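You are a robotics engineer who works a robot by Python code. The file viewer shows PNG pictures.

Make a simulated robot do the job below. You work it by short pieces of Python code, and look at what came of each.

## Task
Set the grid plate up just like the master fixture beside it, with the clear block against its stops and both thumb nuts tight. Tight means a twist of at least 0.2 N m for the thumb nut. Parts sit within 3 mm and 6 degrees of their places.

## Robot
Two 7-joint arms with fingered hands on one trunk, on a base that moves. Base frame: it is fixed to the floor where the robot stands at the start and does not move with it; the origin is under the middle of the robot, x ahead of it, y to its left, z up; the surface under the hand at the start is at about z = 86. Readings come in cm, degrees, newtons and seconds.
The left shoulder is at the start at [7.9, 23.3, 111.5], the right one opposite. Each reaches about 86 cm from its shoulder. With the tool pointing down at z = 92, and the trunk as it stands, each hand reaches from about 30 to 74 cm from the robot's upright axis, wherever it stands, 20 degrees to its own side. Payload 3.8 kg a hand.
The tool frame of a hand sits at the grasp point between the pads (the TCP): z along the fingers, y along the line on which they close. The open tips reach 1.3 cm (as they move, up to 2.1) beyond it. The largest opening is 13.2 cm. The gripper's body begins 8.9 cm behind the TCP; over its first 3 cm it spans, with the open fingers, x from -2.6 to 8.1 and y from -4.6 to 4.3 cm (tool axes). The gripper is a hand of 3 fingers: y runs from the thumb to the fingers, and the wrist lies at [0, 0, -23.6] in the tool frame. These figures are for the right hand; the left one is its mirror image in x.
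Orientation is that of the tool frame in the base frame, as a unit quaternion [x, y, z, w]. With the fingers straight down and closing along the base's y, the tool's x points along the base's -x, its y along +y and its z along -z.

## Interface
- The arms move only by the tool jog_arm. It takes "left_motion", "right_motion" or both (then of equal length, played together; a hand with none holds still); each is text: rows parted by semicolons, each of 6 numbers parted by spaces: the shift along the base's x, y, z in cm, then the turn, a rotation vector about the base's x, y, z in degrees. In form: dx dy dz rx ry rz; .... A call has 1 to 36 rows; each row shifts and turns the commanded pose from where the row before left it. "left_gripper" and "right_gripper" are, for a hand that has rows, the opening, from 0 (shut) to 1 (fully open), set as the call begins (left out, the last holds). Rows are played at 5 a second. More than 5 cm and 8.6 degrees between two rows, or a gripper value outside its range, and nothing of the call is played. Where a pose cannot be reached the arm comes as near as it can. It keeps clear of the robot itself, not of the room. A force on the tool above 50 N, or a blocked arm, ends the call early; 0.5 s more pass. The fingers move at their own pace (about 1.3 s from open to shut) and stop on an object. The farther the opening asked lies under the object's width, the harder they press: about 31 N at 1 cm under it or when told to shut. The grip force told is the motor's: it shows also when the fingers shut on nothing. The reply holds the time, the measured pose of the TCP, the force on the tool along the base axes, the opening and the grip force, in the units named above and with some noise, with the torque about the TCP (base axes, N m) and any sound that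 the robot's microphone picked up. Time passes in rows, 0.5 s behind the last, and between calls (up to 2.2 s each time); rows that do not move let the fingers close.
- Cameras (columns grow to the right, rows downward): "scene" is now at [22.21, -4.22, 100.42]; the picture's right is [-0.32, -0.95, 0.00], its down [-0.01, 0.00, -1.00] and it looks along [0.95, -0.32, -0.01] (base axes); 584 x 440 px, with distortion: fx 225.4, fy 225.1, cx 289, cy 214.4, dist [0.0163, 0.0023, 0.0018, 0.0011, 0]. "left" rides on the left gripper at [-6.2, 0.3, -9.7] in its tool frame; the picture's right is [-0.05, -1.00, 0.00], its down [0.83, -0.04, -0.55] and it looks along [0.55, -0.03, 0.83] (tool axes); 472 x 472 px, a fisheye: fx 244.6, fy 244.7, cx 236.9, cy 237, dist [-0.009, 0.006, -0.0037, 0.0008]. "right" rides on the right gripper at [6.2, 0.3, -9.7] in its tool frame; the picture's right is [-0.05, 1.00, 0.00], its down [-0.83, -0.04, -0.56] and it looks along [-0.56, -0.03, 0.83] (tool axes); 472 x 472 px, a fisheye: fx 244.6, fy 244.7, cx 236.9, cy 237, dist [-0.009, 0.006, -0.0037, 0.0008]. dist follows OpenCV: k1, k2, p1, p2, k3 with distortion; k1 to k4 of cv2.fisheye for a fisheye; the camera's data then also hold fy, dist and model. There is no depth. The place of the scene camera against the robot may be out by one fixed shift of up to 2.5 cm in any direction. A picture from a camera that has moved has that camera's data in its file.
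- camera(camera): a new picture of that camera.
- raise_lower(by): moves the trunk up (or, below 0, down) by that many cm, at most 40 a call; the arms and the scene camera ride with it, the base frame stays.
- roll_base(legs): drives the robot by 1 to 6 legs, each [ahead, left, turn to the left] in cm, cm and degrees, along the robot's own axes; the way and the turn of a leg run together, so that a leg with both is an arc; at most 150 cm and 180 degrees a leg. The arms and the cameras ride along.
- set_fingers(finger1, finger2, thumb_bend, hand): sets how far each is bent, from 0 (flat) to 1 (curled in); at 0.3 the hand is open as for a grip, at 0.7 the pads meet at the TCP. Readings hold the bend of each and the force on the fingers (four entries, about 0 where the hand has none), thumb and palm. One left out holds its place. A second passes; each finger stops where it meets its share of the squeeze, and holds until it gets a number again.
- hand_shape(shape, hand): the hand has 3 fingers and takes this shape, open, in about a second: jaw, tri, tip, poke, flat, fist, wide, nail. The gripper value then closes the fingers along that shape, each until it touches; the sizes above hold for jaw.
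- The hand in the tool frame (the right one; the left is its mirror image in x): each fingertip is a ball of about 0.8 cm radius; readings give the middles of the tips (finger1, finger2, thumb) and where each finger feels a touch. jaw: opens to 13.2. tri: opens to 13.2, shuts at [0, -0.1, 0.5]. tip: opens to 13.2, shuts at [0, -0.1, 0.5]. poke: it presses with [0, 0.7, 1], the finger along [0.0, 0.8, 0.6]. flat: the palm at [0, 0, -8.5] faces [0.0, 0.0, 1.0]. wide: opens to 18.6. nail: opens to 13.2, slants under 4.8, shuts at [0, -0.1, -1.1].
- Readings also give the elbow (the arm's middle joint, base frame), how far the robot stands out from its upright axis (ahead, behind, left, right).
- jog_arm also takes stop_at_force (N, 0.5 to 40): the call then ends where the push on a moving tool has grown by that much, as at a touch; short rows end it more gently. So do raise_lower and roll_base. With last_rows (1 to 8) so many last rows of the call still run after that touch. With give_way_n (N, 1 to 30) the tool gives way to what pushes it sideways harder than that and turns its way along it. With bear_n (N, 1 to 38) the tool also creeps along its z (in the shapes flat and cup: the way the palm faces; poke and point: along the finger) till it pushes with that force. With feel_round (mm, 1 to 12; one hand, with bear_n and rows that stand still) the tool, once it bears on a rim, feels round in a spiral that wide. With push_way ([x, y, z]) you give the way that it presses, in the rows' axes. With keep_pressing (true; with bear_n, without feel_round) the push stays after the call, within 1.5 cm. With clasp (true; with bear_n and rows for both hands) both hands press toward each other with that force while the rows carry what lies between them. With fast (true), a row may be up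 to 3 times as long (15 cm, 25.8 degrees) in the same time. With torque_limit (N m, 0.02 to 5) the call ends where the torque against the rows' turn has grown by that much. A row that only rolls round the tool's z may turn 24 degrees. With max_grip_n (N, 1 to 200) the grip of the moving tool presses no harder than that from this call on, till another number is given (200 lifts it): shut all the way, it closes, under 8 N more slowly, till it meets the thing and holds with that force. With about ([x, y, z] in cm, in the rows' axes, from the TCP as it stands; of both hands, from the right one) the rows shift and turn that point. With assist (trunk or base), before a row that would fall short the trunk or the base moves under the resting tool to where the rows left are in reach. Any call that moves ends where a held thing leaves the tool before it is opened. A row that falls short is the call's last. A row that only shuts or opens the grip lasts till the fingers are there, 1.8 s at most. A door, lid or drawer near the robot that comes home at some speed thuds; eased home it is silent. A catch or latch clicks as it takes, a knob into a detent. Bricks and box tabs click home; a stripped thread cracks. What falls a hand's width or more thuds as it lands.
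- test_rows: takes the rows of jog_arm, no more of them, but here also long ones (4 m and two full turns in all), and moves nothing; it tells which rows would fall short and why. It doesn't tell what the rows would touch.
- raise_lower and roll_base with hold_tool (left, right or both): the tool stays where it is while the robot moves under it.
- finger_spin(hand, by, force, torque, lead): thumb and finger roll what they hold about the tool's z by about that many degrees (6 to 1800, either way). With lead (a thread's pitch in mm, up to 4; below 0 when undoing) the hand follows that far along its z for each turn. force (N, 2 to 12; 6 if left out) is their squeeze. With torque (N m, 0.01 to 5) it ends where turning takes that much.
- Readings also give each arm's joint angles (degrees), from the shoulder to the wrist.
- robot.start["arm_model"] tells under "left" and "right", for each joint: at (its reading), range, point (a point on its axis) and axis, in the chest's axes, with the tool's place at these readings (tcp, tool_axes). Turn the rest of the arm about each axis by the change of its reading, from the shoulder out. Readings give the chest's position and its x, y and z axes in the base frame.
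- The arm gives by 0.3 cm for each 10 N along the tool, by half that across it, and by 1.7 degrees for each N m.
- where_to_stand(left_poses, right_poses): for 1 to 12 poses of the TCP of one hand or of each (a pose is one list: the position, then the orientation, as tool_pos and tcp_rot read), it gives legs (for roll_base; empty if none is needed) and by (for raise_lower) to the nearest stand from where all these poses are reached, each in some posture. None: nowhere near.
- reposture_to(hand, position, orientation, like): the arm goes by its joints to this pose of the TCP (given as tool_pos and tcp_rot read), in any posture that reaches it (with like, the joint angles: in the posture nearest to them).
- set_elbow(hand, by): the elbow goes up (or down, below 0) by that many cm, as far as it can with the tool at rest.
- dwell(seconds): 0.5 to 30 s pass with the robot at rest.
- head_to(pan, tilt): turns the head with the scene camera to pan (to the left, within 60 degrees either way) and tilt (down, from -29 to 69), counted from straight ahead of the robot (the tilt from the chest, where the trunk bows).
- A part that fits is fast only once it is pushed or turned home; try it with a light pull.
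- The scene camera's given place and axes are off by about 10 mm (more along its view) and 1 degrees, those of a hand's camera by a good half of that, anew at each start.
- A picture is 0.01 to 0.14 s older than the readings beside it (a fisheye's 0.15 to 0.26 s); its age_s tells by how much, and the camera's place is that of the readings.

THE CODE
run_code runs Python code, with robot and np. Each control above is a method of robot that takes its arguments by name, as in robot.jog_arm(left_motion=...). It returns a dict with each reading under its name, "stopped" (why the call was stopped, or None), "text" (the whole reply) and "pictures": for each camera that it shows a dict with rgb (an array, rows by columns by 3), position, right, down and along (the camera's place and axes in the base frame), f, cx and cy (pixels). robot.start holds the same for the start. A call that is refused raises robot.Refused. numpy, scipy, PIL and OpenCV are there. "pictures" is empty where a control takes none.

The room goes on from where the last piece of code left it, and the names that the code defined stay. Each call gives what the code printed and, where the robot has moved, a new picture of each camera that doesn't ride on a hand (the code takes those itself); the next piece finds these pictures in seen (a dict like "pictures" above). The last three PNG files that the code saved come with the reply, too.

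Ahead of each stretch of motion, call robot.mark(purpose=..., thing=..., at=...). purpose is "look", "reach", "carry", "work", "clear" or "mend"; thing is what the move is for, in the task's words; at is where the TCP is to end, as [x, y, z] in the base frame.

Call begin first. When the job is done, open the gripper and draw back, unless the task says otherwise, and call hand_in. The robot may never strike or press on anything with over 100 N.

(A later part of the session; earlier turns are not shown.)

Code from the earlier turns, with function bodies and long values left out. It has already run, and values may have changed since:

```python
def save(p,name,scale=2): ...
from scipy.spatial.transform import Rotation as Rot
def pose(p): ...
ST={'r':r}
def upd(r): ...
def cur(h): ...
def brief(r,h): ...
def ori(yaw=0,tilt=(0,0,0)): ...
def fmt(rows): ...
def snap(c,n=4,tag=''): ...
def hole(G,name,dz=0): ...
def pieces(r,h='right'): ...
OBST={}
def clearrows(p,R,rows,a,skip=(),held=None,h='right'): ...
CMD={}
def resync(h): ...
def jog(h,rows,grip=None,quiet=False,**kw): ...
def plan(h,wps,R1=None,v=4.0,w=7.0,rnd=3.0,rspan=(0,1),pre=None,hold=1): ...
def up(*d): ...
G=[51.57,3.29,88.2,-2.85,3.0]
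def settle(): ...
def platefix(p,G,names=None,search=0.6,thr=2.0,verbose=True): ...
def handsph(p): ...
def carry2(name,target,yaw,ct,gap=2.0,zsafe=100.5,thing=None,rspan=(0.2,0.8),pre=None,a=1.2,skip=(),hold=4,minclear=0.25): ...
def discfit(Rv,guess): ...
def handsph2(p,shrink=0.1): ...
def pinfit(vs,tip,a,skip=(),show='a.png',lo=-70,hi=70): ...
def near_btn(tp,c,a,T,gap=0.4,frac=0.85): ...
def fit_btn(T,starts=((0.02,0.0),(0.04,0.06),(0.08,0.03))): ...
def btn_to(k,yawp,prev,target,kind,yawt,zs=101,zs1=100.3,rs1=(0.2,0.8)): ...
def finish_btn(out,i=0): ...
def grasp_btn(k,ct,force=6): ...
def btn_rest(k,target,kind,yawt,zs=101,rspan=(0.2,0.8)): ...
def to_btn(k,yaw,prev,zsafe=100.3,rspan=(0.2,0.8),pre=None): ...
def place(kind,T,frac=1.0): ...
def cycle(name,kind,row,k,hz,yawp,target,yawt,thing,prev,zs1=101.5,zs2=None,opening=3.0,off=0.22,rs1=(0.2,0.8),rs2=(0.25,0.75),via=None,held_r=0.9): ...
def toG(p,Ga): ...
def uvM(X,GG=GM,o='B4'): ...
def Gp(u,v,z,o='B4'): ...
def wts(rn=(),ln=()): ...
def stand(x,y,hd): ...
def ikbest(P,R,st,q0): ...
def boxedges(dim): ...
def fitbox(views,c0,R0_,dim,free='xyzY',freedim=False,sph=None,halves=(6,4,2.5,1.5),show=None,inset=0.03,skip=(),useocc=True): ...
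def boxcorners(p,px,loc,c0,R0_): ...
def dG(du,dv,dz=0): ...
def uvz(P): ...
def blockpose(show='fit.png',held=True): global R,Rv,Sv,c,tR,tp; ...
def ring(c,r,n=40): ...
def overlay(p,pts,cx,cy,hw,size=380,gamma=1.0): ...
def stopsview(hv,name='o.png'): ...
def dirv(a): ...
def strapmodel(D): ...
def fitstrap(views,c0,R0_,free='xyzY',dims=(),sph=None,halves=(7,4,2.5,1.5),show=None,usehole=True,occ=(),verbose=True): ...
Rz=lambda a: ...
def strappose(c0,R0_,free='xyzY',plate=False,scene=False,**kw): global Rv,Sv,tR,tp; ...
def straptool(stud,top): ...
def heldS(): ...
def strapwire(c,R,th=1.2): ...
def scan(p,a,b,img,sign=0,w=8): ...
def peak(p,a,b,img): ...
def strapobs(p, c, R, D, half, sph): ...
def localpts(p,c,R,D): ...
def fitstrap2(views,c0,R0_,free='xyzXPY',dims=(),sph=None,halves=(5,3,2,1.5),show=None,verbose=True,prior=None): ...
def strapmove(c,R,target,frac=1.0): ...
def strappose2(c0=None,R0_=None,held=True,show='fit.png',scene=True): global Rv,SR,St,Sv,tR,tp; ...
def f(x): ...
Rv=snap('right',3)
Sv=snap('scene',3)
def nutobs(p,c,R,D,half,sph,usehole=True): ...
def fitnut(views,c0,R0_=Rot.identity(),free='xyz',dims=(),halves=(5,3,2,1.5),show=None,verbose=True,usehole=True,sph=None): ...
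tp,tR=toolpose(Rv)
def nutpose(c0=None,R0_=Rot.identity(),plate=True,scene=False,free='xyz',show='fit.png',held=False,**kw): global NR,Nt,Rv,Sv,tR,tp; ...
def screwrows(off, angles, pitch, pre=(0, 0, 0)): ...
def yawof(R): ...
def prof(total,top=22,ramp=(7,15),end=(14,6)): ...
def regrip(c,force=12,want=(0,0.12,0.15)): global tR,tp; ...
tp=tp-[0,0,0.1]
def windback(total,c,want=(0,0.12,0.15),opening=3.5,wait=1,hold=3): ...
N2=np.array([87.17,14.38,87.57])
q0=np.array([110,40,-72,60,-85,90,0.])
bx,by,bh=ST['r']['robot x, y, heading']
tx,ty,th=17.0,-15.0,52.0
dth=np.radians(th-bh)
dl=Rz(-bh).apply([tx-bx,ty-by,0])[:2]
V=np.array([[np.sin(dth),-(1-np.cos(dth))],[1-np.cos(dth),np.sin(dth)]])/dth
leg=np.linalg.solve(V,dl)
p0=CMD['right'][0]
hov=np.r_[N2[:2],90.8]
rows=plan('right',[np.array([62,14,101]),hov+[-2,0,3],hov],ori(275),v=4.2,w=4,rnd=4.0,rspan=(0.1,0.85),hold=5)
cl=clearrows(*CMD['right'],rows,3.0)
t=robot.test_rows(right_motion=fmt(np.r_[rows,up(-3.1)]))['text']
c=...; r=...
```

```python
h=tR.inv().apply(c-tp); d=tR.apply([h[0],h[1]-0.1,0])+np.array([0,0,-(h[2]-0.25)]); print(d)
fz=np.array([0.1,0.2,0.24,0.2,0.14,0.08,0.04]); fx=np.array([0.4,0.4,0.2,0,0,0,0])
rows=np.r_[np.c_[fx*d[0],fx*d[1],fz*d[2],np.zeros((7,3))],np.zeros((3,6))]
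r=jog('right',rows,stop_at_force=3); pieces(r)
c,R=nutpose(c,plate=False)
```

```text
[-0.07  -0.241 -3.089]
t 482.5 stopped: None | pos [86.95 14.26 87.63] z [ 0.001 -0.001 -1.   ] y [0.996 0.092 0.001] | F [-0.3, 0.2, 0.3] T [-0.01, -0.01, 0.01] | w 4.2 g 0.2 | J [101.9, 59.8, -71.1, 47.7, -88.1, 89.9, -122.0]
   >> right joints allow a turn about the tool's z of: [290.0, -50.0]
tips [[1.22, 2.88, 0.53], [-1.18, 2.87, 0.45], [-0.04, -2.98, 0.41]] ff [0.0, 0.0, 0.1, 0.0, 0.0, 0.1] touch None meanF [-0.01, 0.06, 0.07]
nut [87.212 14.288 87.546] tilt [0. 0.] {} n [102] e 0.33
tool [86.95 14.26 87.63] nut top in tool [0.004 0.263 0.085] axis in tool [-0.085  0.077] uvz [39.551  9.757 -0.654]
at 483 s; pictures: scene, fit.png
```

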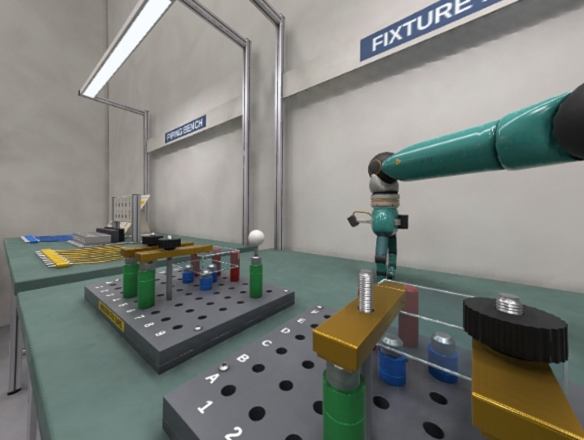

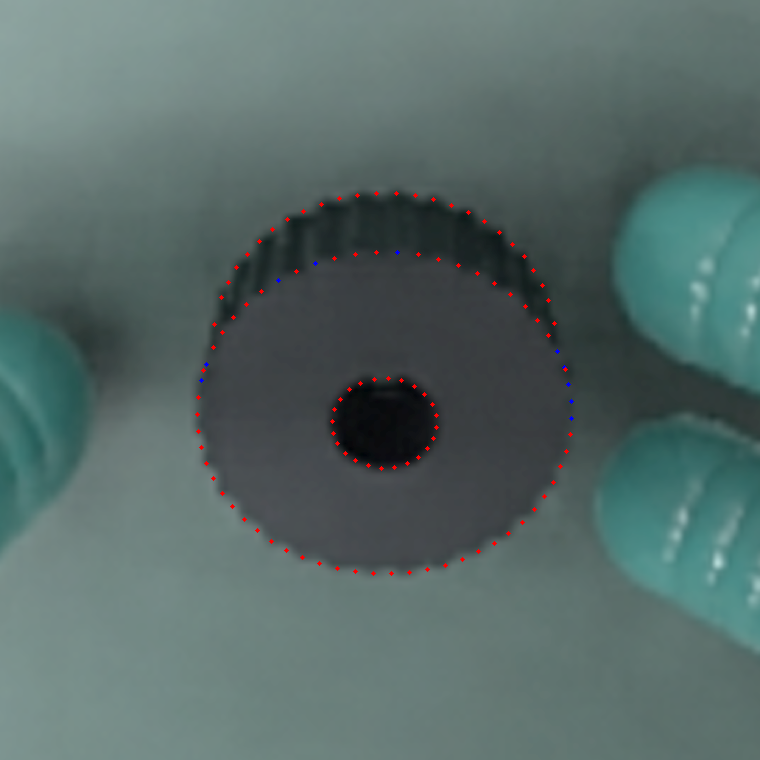

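```python
rows=np.zeros((6,6)); rows[0,:3]=tR.apply([0,0.1,0])+[0,0,0.04]
r=jog('right',rows,grip=0,max_grip_n=10); pieces(r)
c,R=nutpose(c,plate=False,free='xyzXP',held=True)
NR=tR.inv()*Rot.identity()
TR=ori(360); hov=hole(G,'B4',9.6+1.6+1.0)-TR.apply(Nt); print(hov)
resync('right'); p0=CMD['right'][0]
heldN=[(Nt+np.array([np.cos(a)*1.5,np.sin(a)*1.5,1.2]),0.05) for a in np.linspace(0,6.28,10)]+[(Nt+[0,0,1.6],0.1)]
rows=plan('right',[p0+[-1,-0.2,7],np.array([62,9.5,101.3]),hov+[3,0.6,1.0],hov],TR,v=3.6,w=7,rnd=4.0,rspan=(0.3,0.95),pre=up(0.3,0.7),hold=6)
cl=clearrows(*CMD['right'],rows,2.0,held=heldN); print(len(rows),cl,rows[:,5].sum())
t=robot.test_rows(right_motion=fmt(np.r_[rows[:-6],up(-3.2),[[0,0,0,0,0,-30]]*9]))['text']; print(t)
```

```text
t 484.2 stopped: None | pos [87.08 14.17 87.61] z [ 0.001 -0.001 -1.   ] y [0.996 0.09  0.001] | F [0.7, 0.3, 0.1] T [-0.03, -0.02, 0.0] | w 2.14 g 7.8 | J [102.0, 59.7, -71.1, 47.2, -88.2, 89.9, -122.3]
   >> right joints allow a turn about the tool's z of: [290.0, -50.0]
tips [[1.2, 2.11, 0.52], [-1.23, 1.88, 0.48], [0.07, -1.68, 0.42]] ff [3.6, 3.3, 0.1, 0.0, 6.7, 0.1] touch [[0.83, 1.68, 0.48], [-0.8, 1.44, 0.42], [0.11, -1.11, 0.39]] meanF [0.09, 0.07, 0.39]
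nut [87.349 14.247 87.543] tilt [1.308 0.562] {} n [77] e 0.21
tool [87.08 14.17 87.61] nut top in tool [0.052 0.275 0.067] axis in tool [0.357 1.43 ] uvz [39.69   9.722 -0.657]
[ 47.277   6.235 100.467]
29 (0.9, 'studB4/part', 22) 84.80957025996133
every row is in reach
right fingertips at the last pose, as now bent (base frame): [[45.3, 5.1, 96.8], [45.5, 7.5, 96.8], [49.1, 6.3, 96.9]]
at 484 s; pictures: scene, fit.png
```

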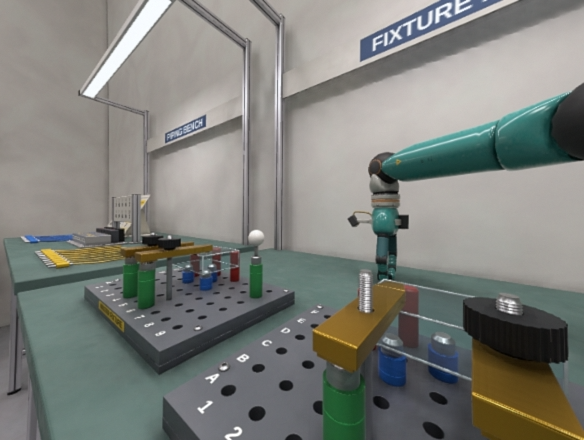

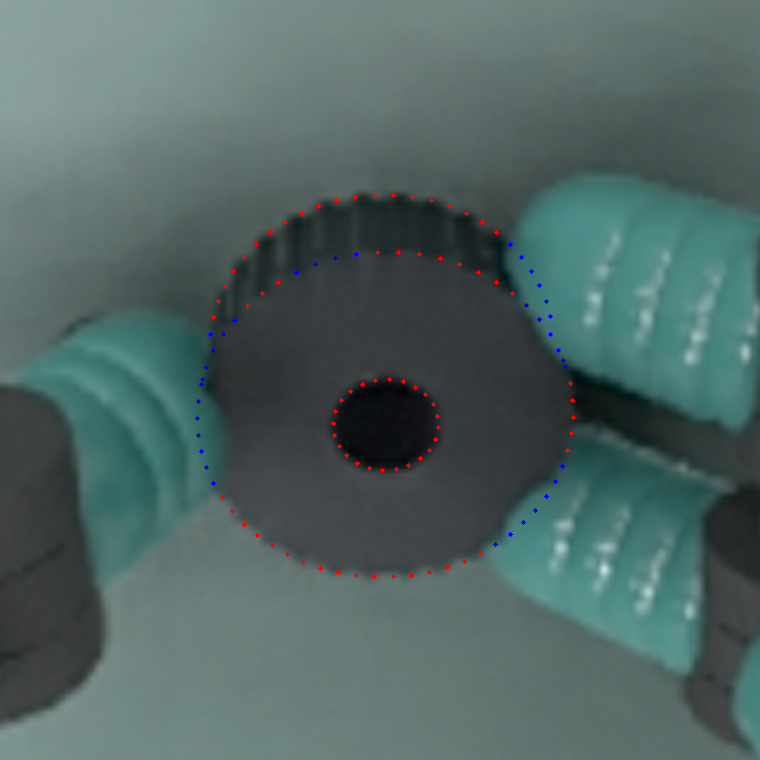

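```python
robot.mark(purpose='carry',thing='thumb nut onto stud B4',at=[float(x) for x in np.round(hov-[0,0,2.7],1)])
r=jog('right',rows); pieces(r)
Sv=snap('scene',3); platefix(Sv,G,search=1.0)
c,R=nutpose(None,free='xyzXP',held=True,scene=True); print('hub bottom',uvz(c+R.apply([0,0,-1.6]))); save(Rv,'r.png',2); save(Sv,'s.png',2)
```

```text
t 490.1 stopped: None | pos [ 47.43   6.26 100.58] z [-0.002  0.    -1.   ] y [ 0.006  1.    -0.   ] | F [0.3, 0.0, -0.7] T [-0.01, 0.02, -0.02] | w 2.14 g 10.4 | J [114.8, 63.6, -57.2, 128.4, -67.4, 99.4, -123.0]
   >> right joints allow a turn about the tool's z of: [310.0, -50.0]
tips [[1.24, 1.91, 0.43], [-1.18, 1.77, 0.55], [0.07, -1.68, 0.42]] ff [5.0, 4.6, 0.0, 0.1, 8.8, 0.0] touch [[0.89, 1.6, 0.48], [-0.82, 1.27, 0.45], [0.24, -1.2, 0.49]] meanF [-0.25, -0.03, -0.59]
scene holes 10 rms 0.05
right holes 18 rms 0.14
scene holes 10 rms 0.05
nut [ 47.46    6.678 100.581] tilt [-0.338  1.765] {} n [70, 47] e 0.21
tool [ 47.548   6.416 100.619] nut top in tool [0.089 0.261 0.039] axis in tool [0.923 1.732] uvz [ 0.227  0.179 12.381]
hub bottom [ 0.239  0.13  10.782]
at 490 s; pictures: scene, fit.png, r.png, s.png
```

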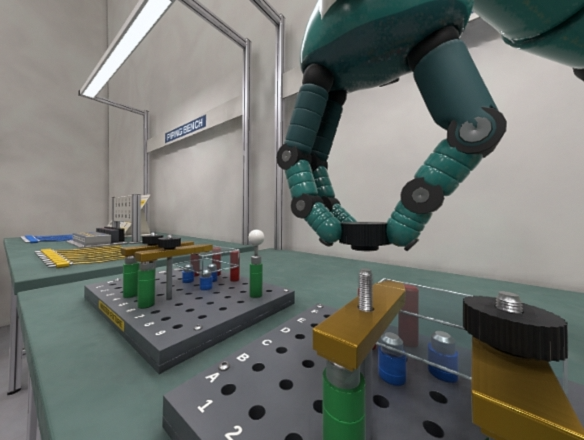

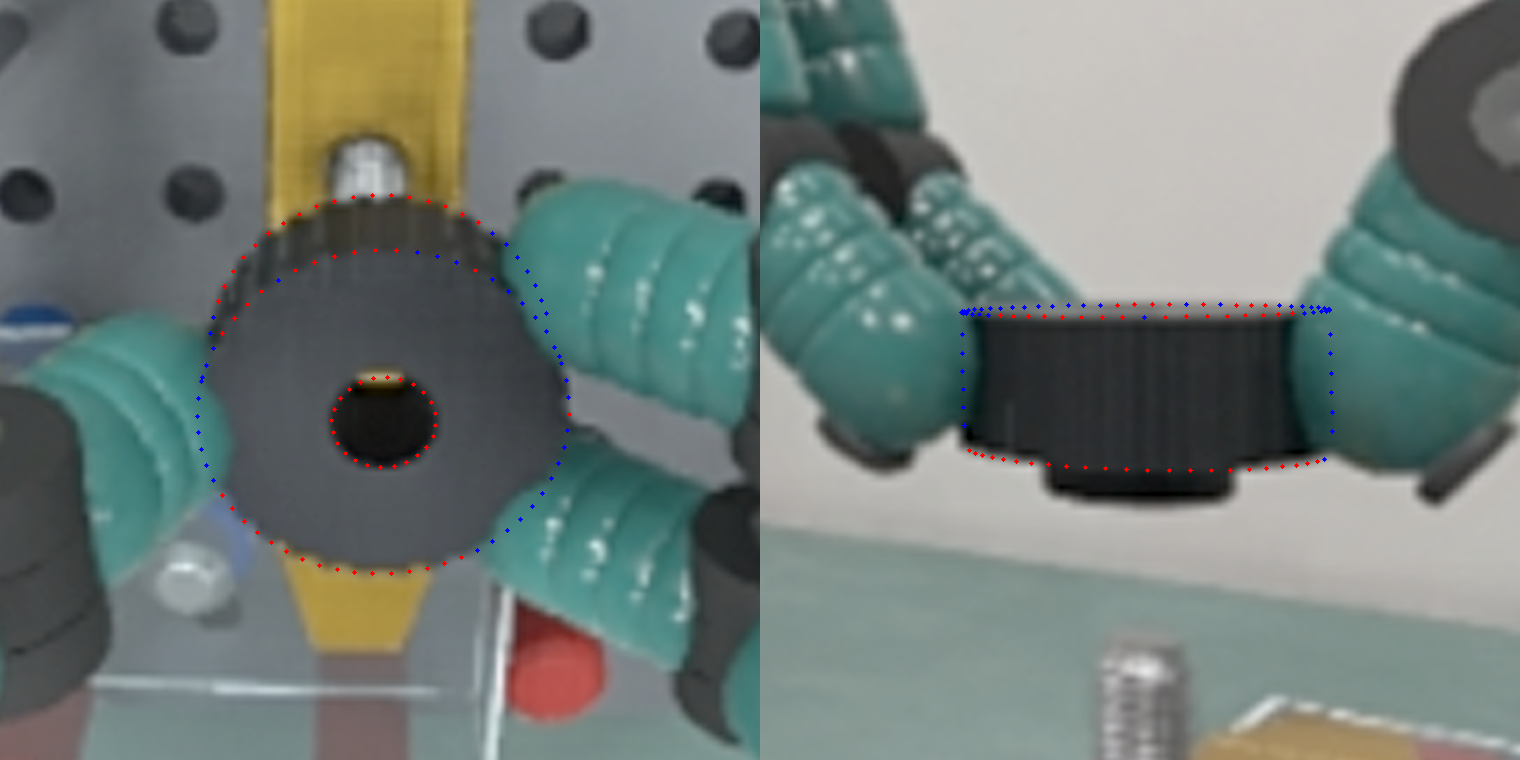

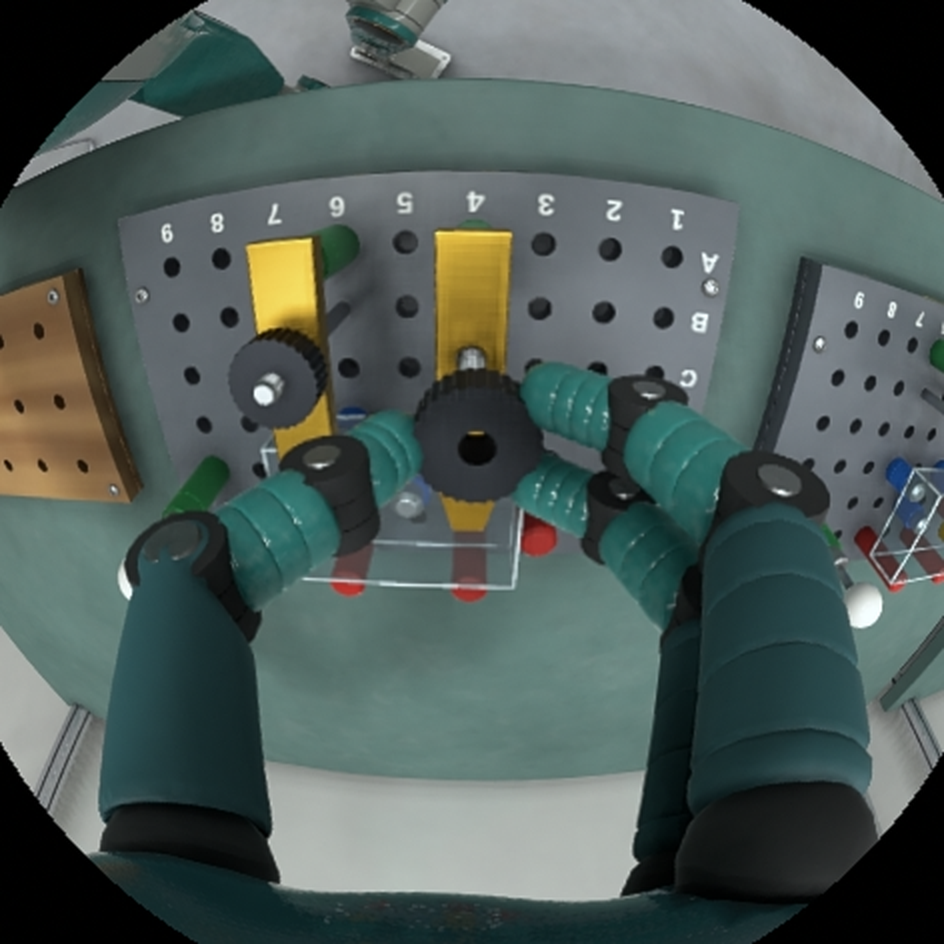

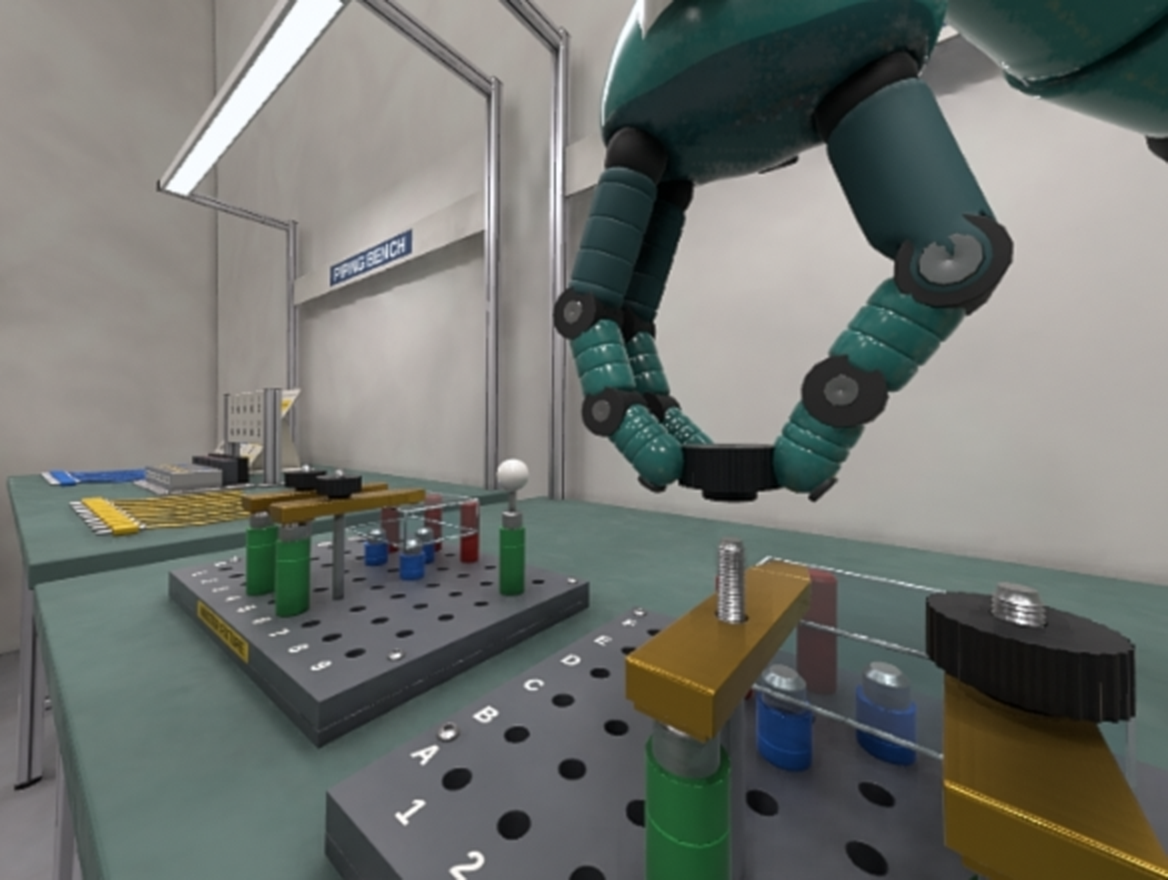

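```python
rv=np.degrees(np.cross(R.apply([0,0,1]),[0,0,1]))*0.85; Rd=Rot.from_rotvec(rv,degrees=True)
b=c+R.apply([0,0,-1.6]); d=hole(G,'B4',9.6+0.35)+Rd.apply(tp-b)-tp; print(d,rv)
fz=np.array([0.15,0.3,0.3,0.18,0.07]); fx=np.array([0.4,0.4,0.2,0,0])
rows=np.r_[np.c_[fx*d[0],fx*d[1],fz*d[2],np.outer(fx,rv)],np.zeros((4,6))]
r=jog('right',rows,stop_at_force=3); pieces(r)
c,R=nutpose(None,free='xyzXP',held=True,scene=True); print('hub bottom',uvz(c+R.apply([0,0,-1.6])))
```

```text
[-0.237 -0.161 -0.838] [ 1.5    0.288 -0.   ]
t 492.1 stopped: None | pos [47.15  6.2  99.68] z [-0.01   0.024 -1.   ] y [0.002 1.    0.024] | F [0.3, 0.0, -0.2] T [-0.01, 0.02, 0.02] | w 2.14 g 10.2 | J [115.8, 65.0, -58.3, 130.5, -68.0, 96.9, -122.3]
   >> right joints allow a turn about the tool's z of: [310.0, -50.0]
tips [[1.24, 1.91, 0.43], [-1.18, 1.77, 0.55], [0.07, -1.68, 0.42]] ff [5.0, 4.5, 0.0, 0.0, 8.8, 0.0] touch [[0.92, 1.63, 0.52], [-0.83, 1.28, 0.52], [0.13, -1.12, 0.4]] meanF [-0.16, -0.09, -0.56]
right holes 16 rms 0.07
scene holes 10 rms 0.09
nut [47.066  6.519 99.768] tilt [-0.574  0.29 ] {} n [69, 51] e 0.20
tool [47.159  6.255 99.799] nut top in tool [0.094 0.263 0.039] axis in tool [1.124 1.759] uvz [-0.159  0.001 11.568]
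hub bottom [-0.143 -0.006  9.968]
at 492 s; pictures: scene, fit.png
```

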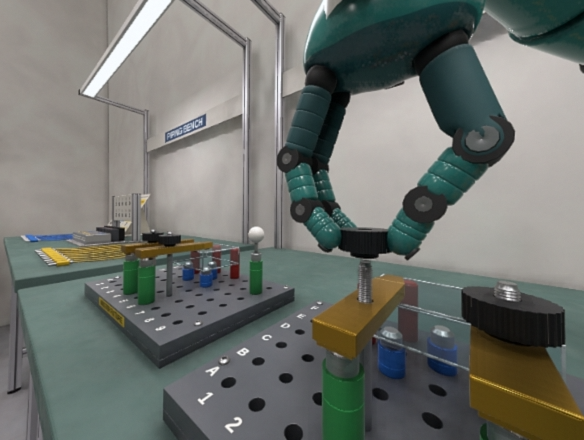

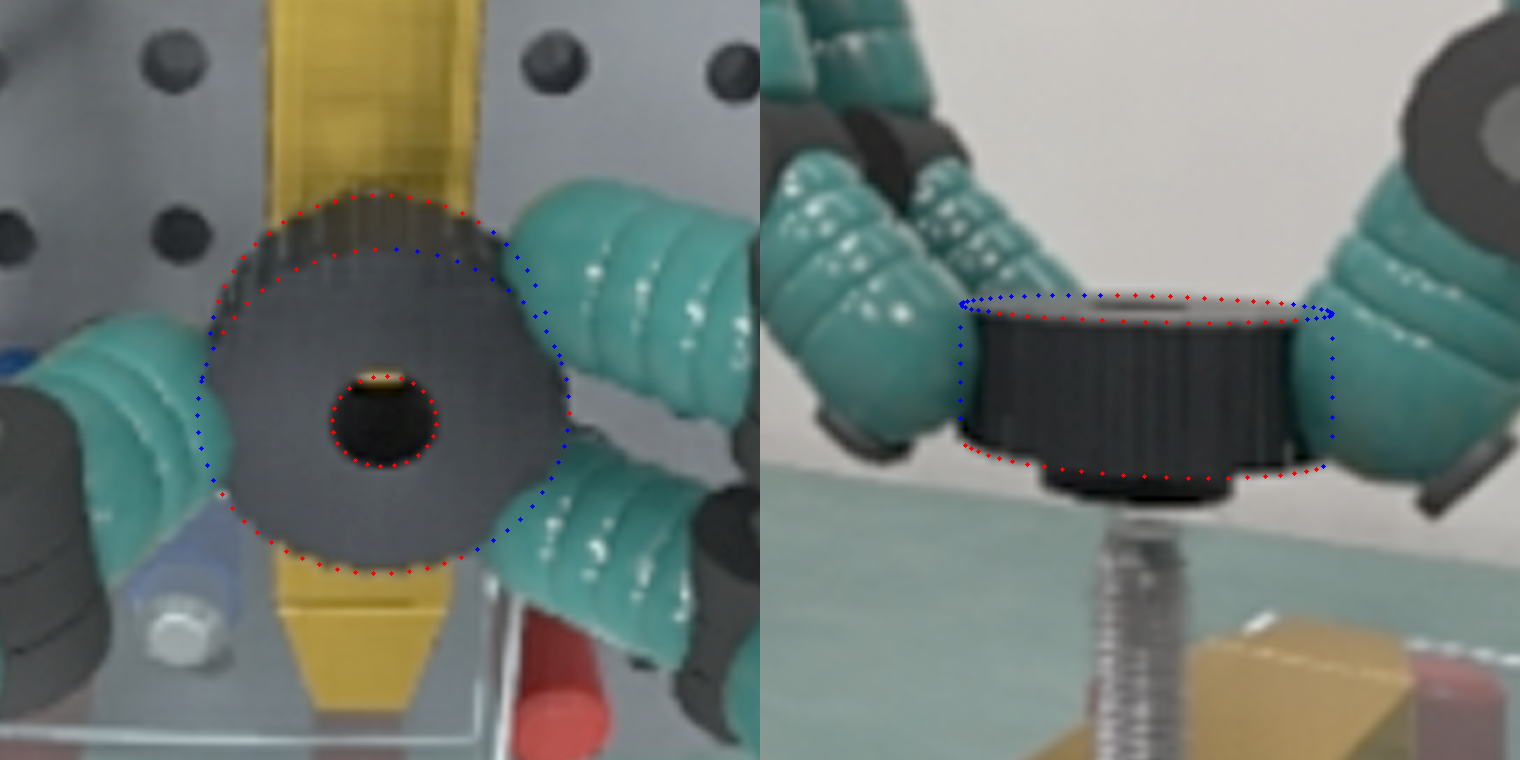

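```python
e=uvz(c+R.apply([0,0,-1.3])); d=dG(-e[0],-e[1])
rows=np.r_[[list(d*0.7)+[0,0,0],list(d*0.3)+[0,0,0]],up(0,-0.1,-0.12,-0.12,-0.12,-0.15,-0.2,-0.25,-0.25,-0.2,-0.15,-0.1,-0.08,-0.07,-0.07,-0.07,-0.06,-0.06,0,0)]
print(rows[:,2].sum())
r=jog('right',rows,stop_at_force=2.5); pieces(r)
r=settle(); pieces(r)
c,R=nutpose(None,free='xyzXP',held=True,scene=True,usehole=False); print('hub bottom',uvz(c+R.apply([0,0,-1.6])))
```

```text
-2.1700000000000004
t 496.3 stopped: stopped in row 18 (right hand): the force on the tool changed by as much as was asked; the commanded pose now lies on the row's line, as far along as the tool got | pos [47.35  6.19 97.73] z [-0.012  0.022 -1.   ] y [0.002 1.    0.022] | F [0.5, -0.3, -2.6] T [-0.03, -0.02, -0.01] | w 2.13 g 10.1 | J [113.2, 64.9, -59.3, 131.9, -71.1, 95.6, -122.2]
   >> right joints allow a turn about the tool's z of: [300.0, -50.0]
   >> stopped in row 18 (right hand): the force on the tool changed by as much as was asked; the commanded pose now lies on the row's line, as far along as the tool got
tips [[1.24, 1.91, 0.43], [-1.23, 1.78, 0.35], [0.04, -1.75, 0.32]] ff [5.2, 4.3, 0.0, 0.0, 8.3, 0.0] touch [[0.9, 1.49, 0.5], [-0.79, 1.28, 0.4], [0.15, -1.07, 0.42]] meanF None
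tips [[1.24, 1.91, 0.43], [-1.23, 1.78, 0.35], [0.04, -1.75, 0.32]] ff [5.1, 4.3, 0.1, 0.0, 8.2, 0.0] touch [[0.91, 1.51, 0.5], [-0.8, 1.3, 0.42], [0.11, -1.06, 0.43]] meanF [0.16, 0.14, -2.16]
right holes 16 rms 0.07
scene holes 10 rms 0.09
nut [47.252  6.532 97.701] tilt [0.075 0.417] {} n [47, 49] e 0.19
tool [47.347  6.29  97.742] nut top in tool [0.095 0.241 0.048] axis in tool [0.523 1.761] uvz [0.027 0.024 9.501]
hub bottom [0.025 0.012 7.901]
at 497 s; pictures: scene, fit.png
```

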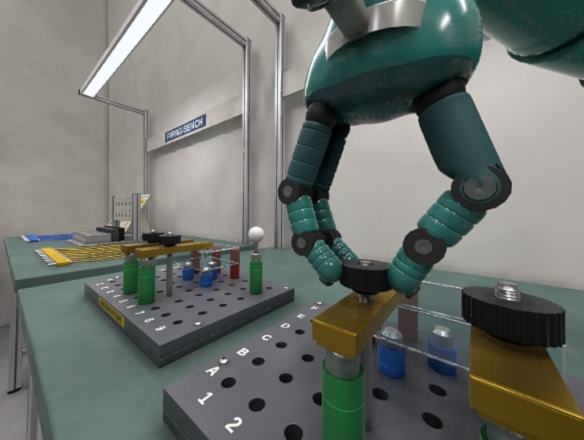

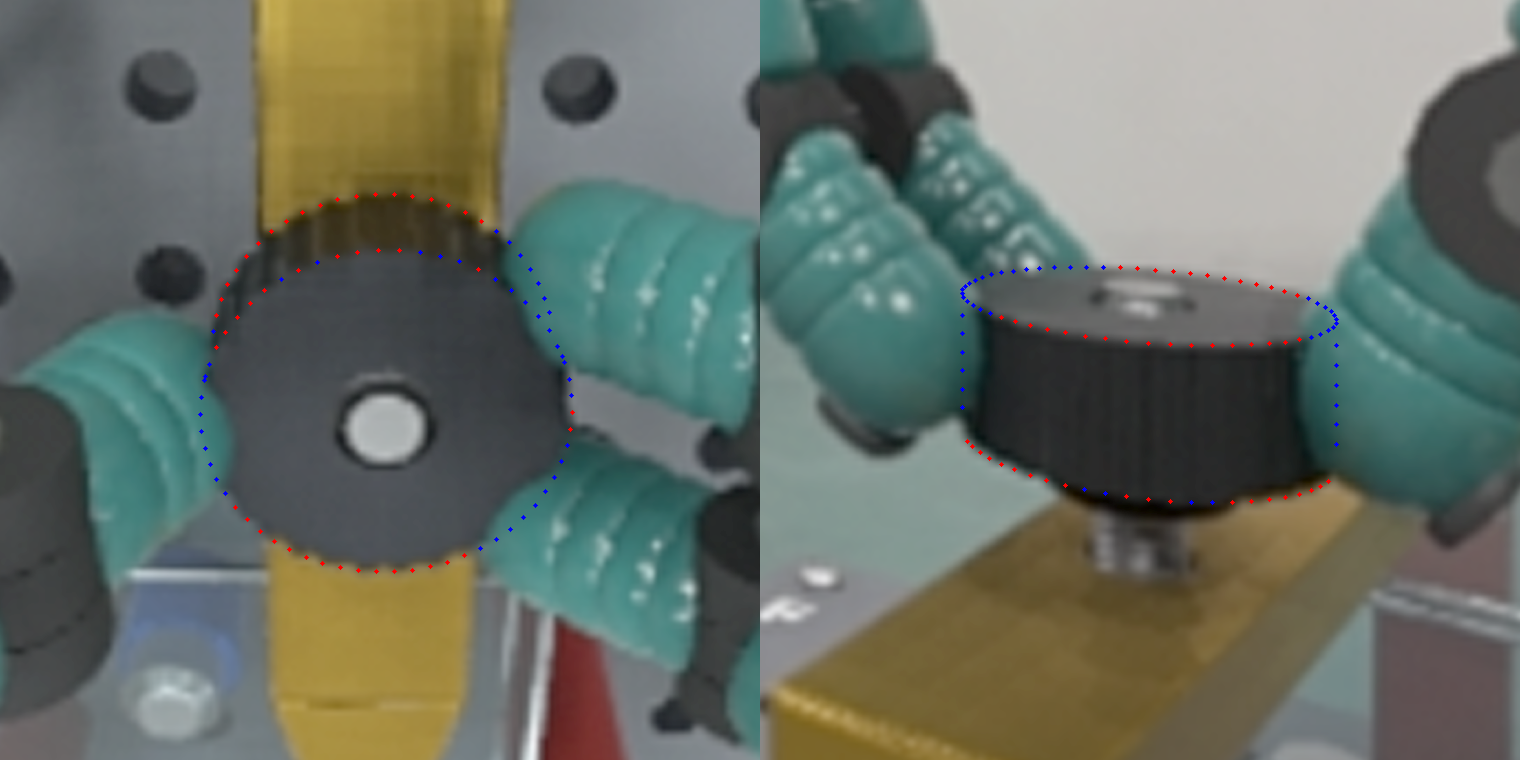

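```python
robot.mark(purpose='work',thing='thumb nut on B4',at=[47.2,6.4,97.4])
z_start=uvz(c)[2]; y_start=yawof(cur('right')[1]); TOT=0
rows=np.r_[screwrows(tp-c,prof(285,top=21),0.125,pre=(0,0,-0.05)),np.zeros((3,6))]
try:
    r=jog('right',rows,torque_limit=0.15); pieces(r); TOT+=(y_start-yawof(cur('right')[1]))%360
    c,R=nutpose(c-[0,0,0.1],free='xyz',held=True,scene=True,usehole=False); print('sank',z_start-uvz(c)[2],TOT)
except robot.Refused as e:
    print('refused',e)
```

```text
t 500.6 stopped: None | pos [47.42  6.41 97.56] z [-0.026  0.005 -1.   ] y [-0.964  0.265  0.027] | F [0.7, 0.0, -0.1] T [0.01, -0.03, 0.02] | w 2.13 g 10.0 | J [139.0, 69.4, -91.6, 130.6, -64.1, 77.1, 153.7]
   >> right joints allow a turn about the tool's z of: [20.0, -340.0]
tips [[1.24, 1.91, 0.43], [-1.2, 1.73, 0.37], [0.04, -1.75, 0.32]] ff [5.7, 4.2, 0.0, 0.0, 9.2, 0.0] touch [[0.8, 1.51, 0.42], [-0.74, 1.22, 0.42], [0.11, -1.15, 0.42]] meanF [1.56, 0.73, 0.09]
right holes 19 rms 0.13
scene holes 10 rms 0.06
nut [47.229  6.528 97.619] tilt [0. 0.] {} n [53, 31] e 0.19
tool [47.451  6.572 97.648] nut top in tool [0.102 0.201 0.035] axis in tool [0.436 1.489] uvz [0.004 0.018 9.419]
sank 0.08188100326358949 285.2455707974186
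at 501 s; pictures: scene, fit.png
```

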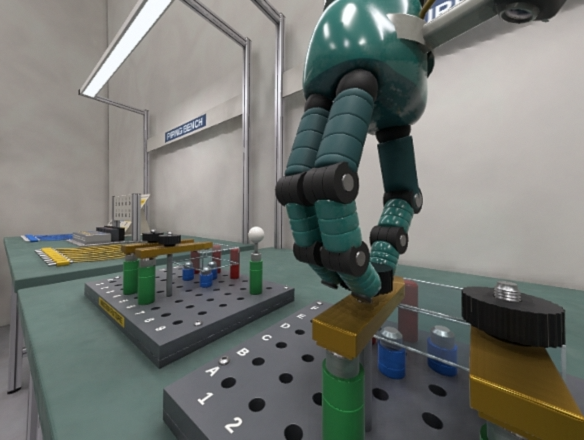

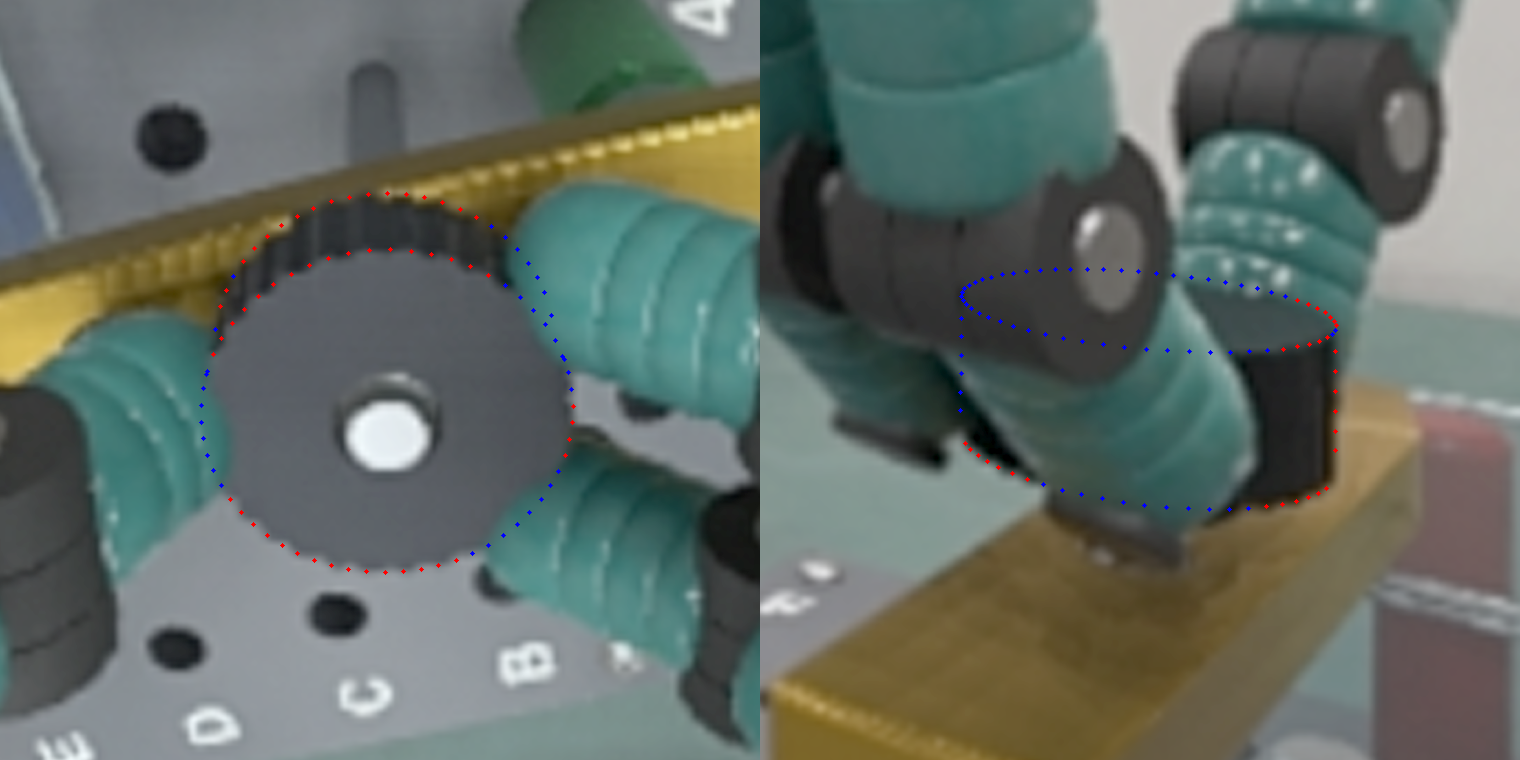

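```python
def windrows(total,c,want,hold=3):
    y1=yawof(tR)+total; R1=ori(y1); end=c-R1.apply(want)
    w=np.zeros((1,6)); w[0,3:]=(ori(yawof(tR))*tR.inv()).as_rotvec(degrees=True)
    # first centre on the stud, then turn about it
    start=c-ori(yawof(tR)).apply(want); ang=-np.array(prof(total)); rows=screwrows(start-c,ang,0); rows[0,:3]+=(start-tp)*0.7; rows[1,:3]+=(start-tp)*0.3
    return np.r_[w,rows,np.zeros((hold,6))]
def stroke(total,force=12,top=21,limit=0.15,pitch=0.125,zt=0.16,**kw):
    global c,R,TOT,r
    r=regrip(c,force=force,want=(0,0.1,zt)); pieces(r); z0=uvz(c)[2]; y0=yawof(cur('right')[1])
    rows=np.r_[screwrows(tp-c,prof(total,top=top,**kw),pitch),np.zeros((3,6))]
    r=jog('right',rows,torque_limit=limit); pieces(r); a=(y0-yawof(cur('right')[1]))%360; TOT+=a
    c,R=nutpose(c-[0,0,0.125*a/360],free='xyz',held=True,scene=True,usehole=False); print('turned %.0f total %.0f sank %.3f'%(a,TOT,z0-uvz(c)[2]))
def back(total,zt=0.18,opening=3.4):
    global c,R,r
    rows=windrows(total,c,(0,0.1,zt)); t=robot.test_rows(right_motion=fmt(rows))['text']
    if 'every row' not in t: print(t); return False
    r=jog('right',rows,grip=opening/13.2); pieces(r)
    c,R=nutpose(c,free='xyz',held=True,scene=True,usehole=False); return True
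ok=back(318)
```

```text
t 504.9 stopped: None | pos [47.32  6.45 97.7 ] z [-0.002  0.001 -1.   ] y [-0.539  0.842  0.002] | F [0.9, -0.3, -0.5] T [0.02, -0.02, 0.02] | w 3.38 g 0.0 | J [110.2, 62.1, -55.9, 130.5, -71.5, 99.5, -154.1]
   >> right joints allow a turn about the tool's z of: [350.0, -20.0]
tips [[1.22, 2.49, 0.48], [-1.2, 2.47, 0.6], [0.0, -2.66, 0.38]] ff [0.0, 0.0, 0.1, 0.0, 0.1, 0.1] touch None meanF [-0.03, -0.32, -0.22]
right holes 21 rms 0.08
scene holes 10 rms 0.07
nut [47.243  6.528 97.61 ] tilt [0. 0.] {} n [83, 73] e 0.19
tool [47.254  6.486 97.77 ] nut top in tool [-0.015  0.041  0.16 ] axis in tool [0.327 0.17 ] uvz [0.018 0.019 9.41 ]
at 505 s; pictures: scene, fit.png
```

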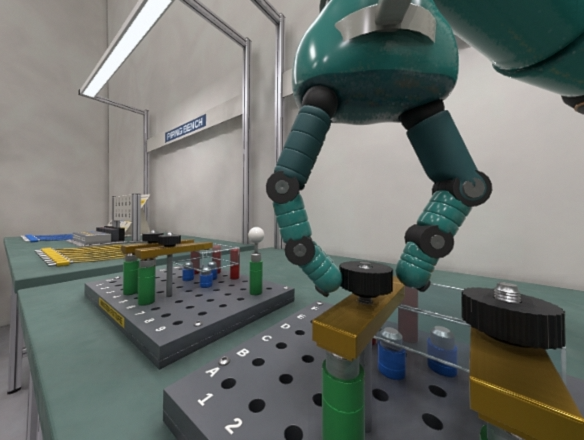

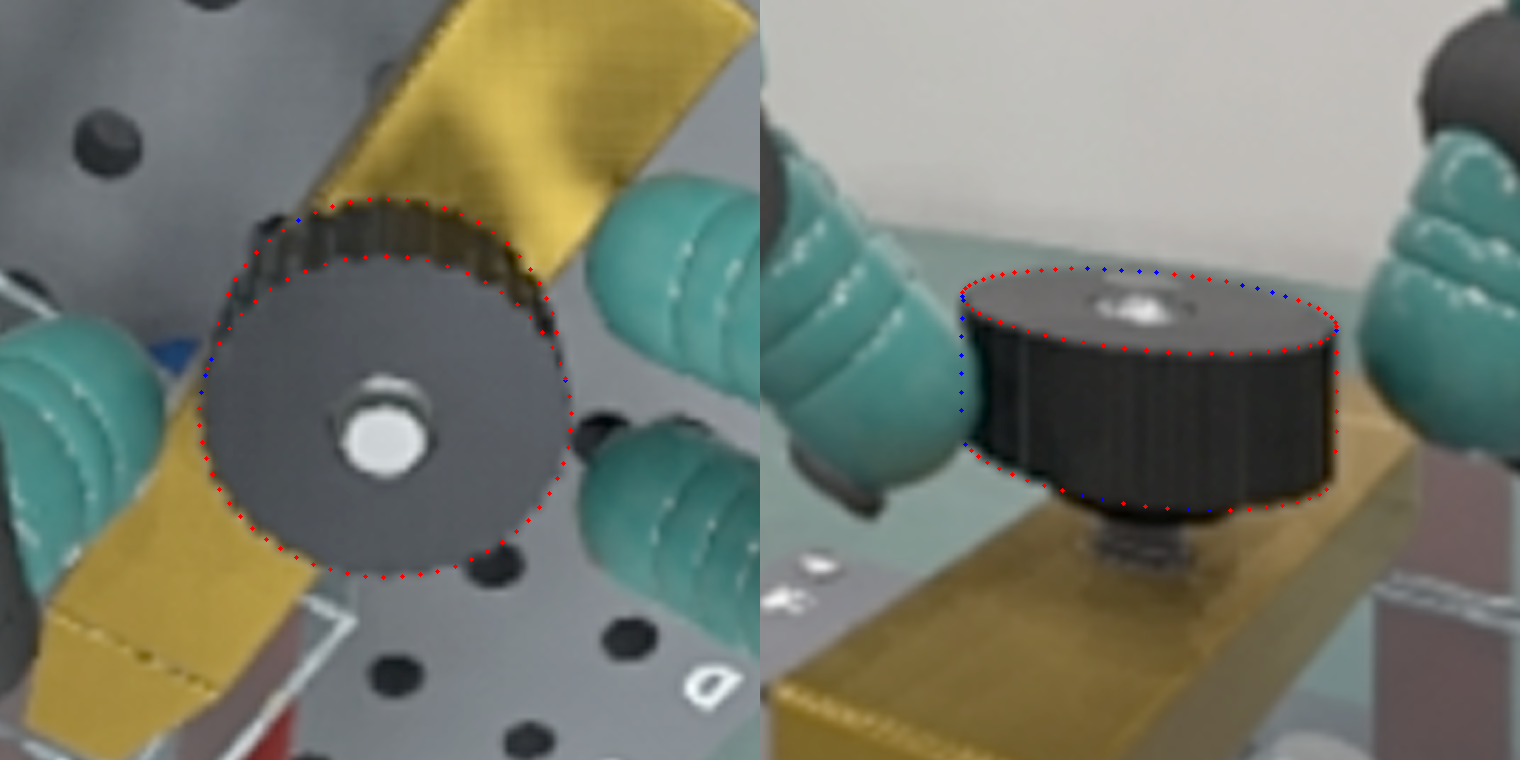

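```python
stroke(322)
if not r['stopped']: ok=back(322)
```

```text
t 506.2 stopped: None | pos [47.37  6.4  97.68] z [ 0.009 -0.004 -1.   ] y [-0.541  0.841 -0.008] | F [-0.5, 0.5, 0.3] T [0.03, -0.01, 0.04] | w 2.05 g 9.0 | J [110.5, 61.8, -56.1, 130.7, -71.7, 99.9, -153.7]
   >> right joints allow a turn about the tool's z of: [350.0, -20.0]
tips [[1.19, 1.76, 0.52], [-1.23, 1.82, 0.51], [0.0, -1.89, 0.33]] ff [4.1, 4.0, 0.1, 0.0, 6.7, 0.0] touch [[0.73, 1.51, 0.44], [-0.76, 1.27, 0.52], [0.1, -1.16, 0.49]] meanF [-0.39, 0.77, 0.31]
t 510.7 stopped: None | pos [47.31  6.23 97.53] z [ 0.004  0.005 -1.   ] y [-0.942  0.334 -0.002] | F [-2.8, 2.3, 0.6] T [0.02, 0.05, 0.02] | w 2.03 g 11.8 | J [139.8, 68.5, -92.2, 131.4, -65.0, 77.1, 159.5]
   >> right joints allow a turn about the tool's z of: [20.0, -340.0]
tips [[1.16, 1.73, 0.55], [-1.16, 1.71, 0.54], [-0.01, -1.94, 0.31]] ff [6.4, 7.9, 0.1, 0.0, 9.7, 0.1] touch [[0.74, 1.39, 0.49], [-0.81, 1.38, 0.64], [0.06, -1.19, 0.18]] meanF [-2.28, 1.19, 0.24]
right holes 20 rms 0.13
scene holes 10 rms 0.06
nut [47.224  6.531 97.506] tilt [0. 0.] {} n [54, 27] e 0.19
tool [47.297  6.461 97.641] nut top in tool [-0.041  0.091  0.136] axis in tool [-0.3    0.095] uvz [-0.001  0.021  9.306]
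turned 322 total 608 sank 0.105
t 515.0 stopped: None | pos [47.4   6.3  97.63] z [ 0.001 -0.004 -1.   ] y [-0.541  0.841 -0.004] | F [0.3, 0.8, -0.3] T [0.01, 0.01, 0.01] | w 3.39 g 0.1 | J [111.7, 62.7, -56.7, 130.5, -70.9, 99.2, -154.5]
   >> right joints allow a turn about the tool's z of: [350.0, -20.0]
tips [[1.22, 2.47, 0.55], [-1.24, 2.48, 0.51], [-0.02, -2.54, 0.39]] ff [0.0, 0.0, 0.0, 0.0, 0.0, 0.1] touch None meanF [0.22, 0.16, 0.4]
right holes 20 rms 0.08
scene holes 11 rms 0.07
nut [47.243  6.522 97.492] tilt [0. 0.] {} n [81, 73] e 0.19
tool [47.407  6.432 97.712] nut top in tool [0.089 0.164 0.22 ] axis in tool [ 0.099 -0.081] uvz [0.018 0.013 9.292]
at 515 s; pictures: scene, fit.png
```

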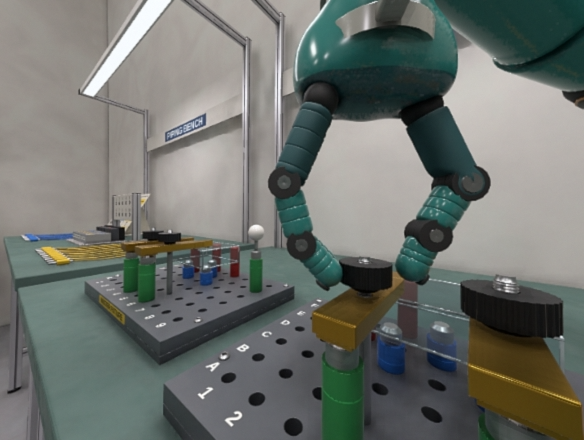

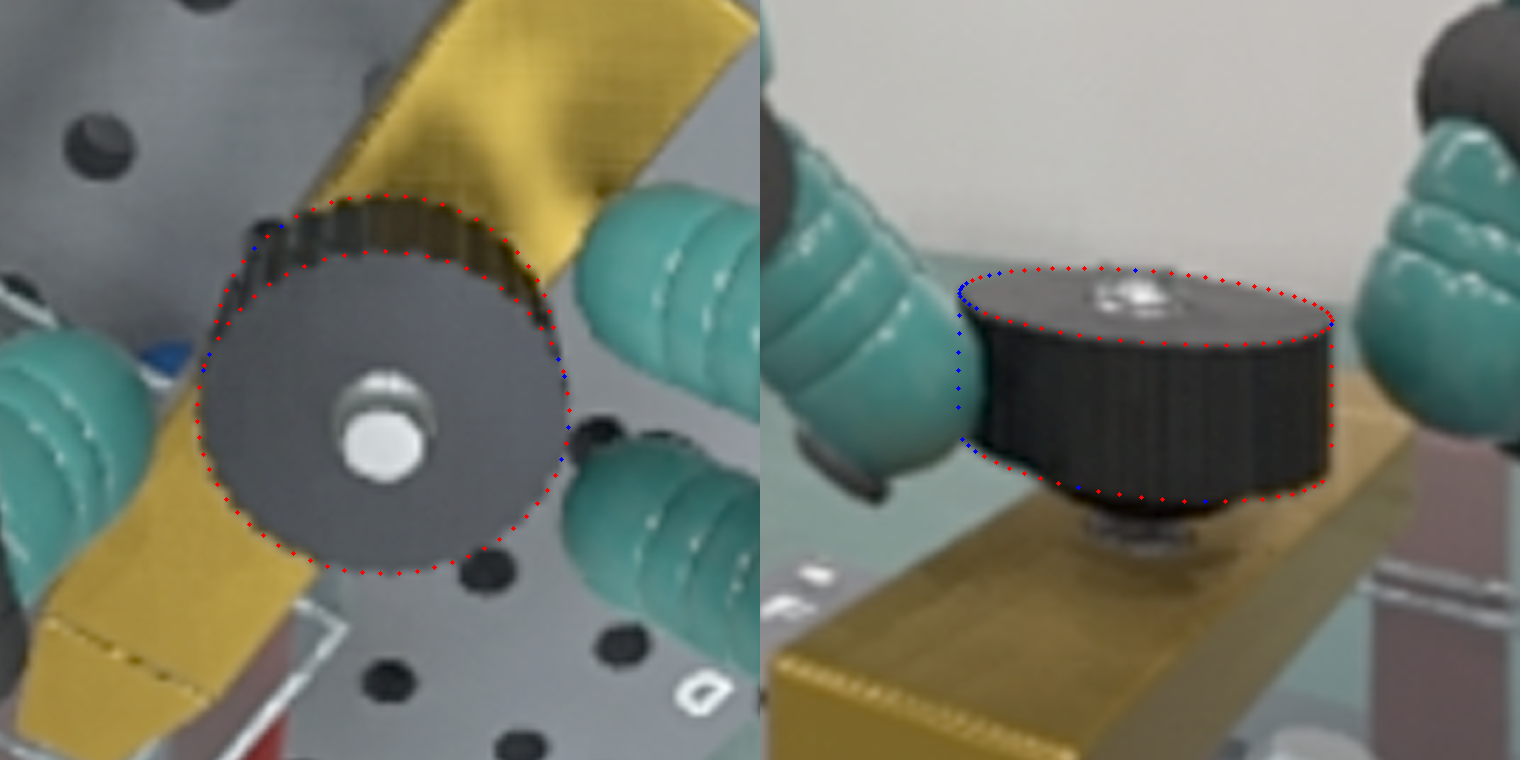

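```python
stroke(324)
if not r['stopped']: ok=back(324)
```

```text
t 516.3 stopped: None | pos [47.19  6.26 97.43] z [ 0.001 -0.004 -1.   ] y [-0.539  0.842 -0.004] | F [0.1, 0.2, -0.6] T [0.01, 0.01, 0.01] | w 2.22 g 9.7 | J [111.7, 62.5, -56.8, 130.8, -71.0, 99.1, -153.9]
   >> right joints allow a turn about the tool's z of: [350.0, -20.0]
tips [[1.29, 1.63, 0.53], [-1.14, 1.94, 0.43], [0.0, -1.82, 0.45]] ff [3.3, 3.5, 0.1, 0.1, 6.7, 0.1] touch [[0.72, 1.32, 0.52], [-0.7, 1.47, 0.49], [0.07, -1.22, 0.41]] meanF [-0.3, 0.47, 0.47]
t 520.6 stopped: None | pos [47.35  6.3  97.33] z [ 0.004  0.001 -1.   ] y [-0.931  0.364 -0.004] | F [2.0, -3.1, 0.9] T [0.0, 0.0, 0.02] | w 2.08 g 11.9 | J [139.8, 68.2, -92.4, 131.3, -65.0, 77.2, 161.4]
   >> right joints allow a turn about the tool's z of: [10.0, -340.0]
tips [[1.23, 1.66, 0.45], [-1.17, 1.82, 0.48], [-0.03, -1.81, 0.38]] ff [6.5, 5.0, 0.0, 0.1, 11.9, 0.1] touch [[0.69, 1.24, 0.57], [-0.66, 1.4, 0.42], [-0.01, -1.19, 0.43]] meanF [1.91, -2.75, 0.69]
right holes 20 rms 0.10
scene holes 10 rms 0.05
nut [47.223  6.535 97.392] tilt [0. 0.] {} n [52, 28] e 0.29
tool [47.293  6.412 97.459] nut top in tool [-0.089  0.111  0.067] axis in tool [ 0.052 -0.138] uvz [-0.003  0.025  9.192]
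turned 324 total 932 sank 0.100
t 524.9 stopped: None | pos [47.33  6.35 97.32] z [ 0.004  0.001 -1.   ] y [-0.541  0.841 -0.001] | F [0.0, -0.4, -0.8] T [0.0, 0.01, 0.0] | w 3.43 g 0.0 | J [109.1, 61.7, -56.0, 130.8, -72.7, 99.5, -154.1]
   >> right joints allow a turn about the tool's z of: [350.0, -20.0]
tips [[1.17, 2.52, 0.51], [-1.23, 2.45, 0.54], [0.03, -2.57, 0.37]] ff [0.0, 0.0, 0.0, 0.0, 0.0, 0.1] touch None meanF [-0.35, 0.1, -0.2]
right holes 20 rms 0.09
scene holes 10 rms 0.05
nut [47.236  6.529 97.375] tilt [0. 0.] {} n [79, 83] e 0.20
tool [47.286  6.495 97.438] nut top in tool [0.023 0.056 0.063] axis in tool [-0.02   0.058] uvz [0.011 0.02  9.175]
at 525 s; pictures: scene, fit.png
```

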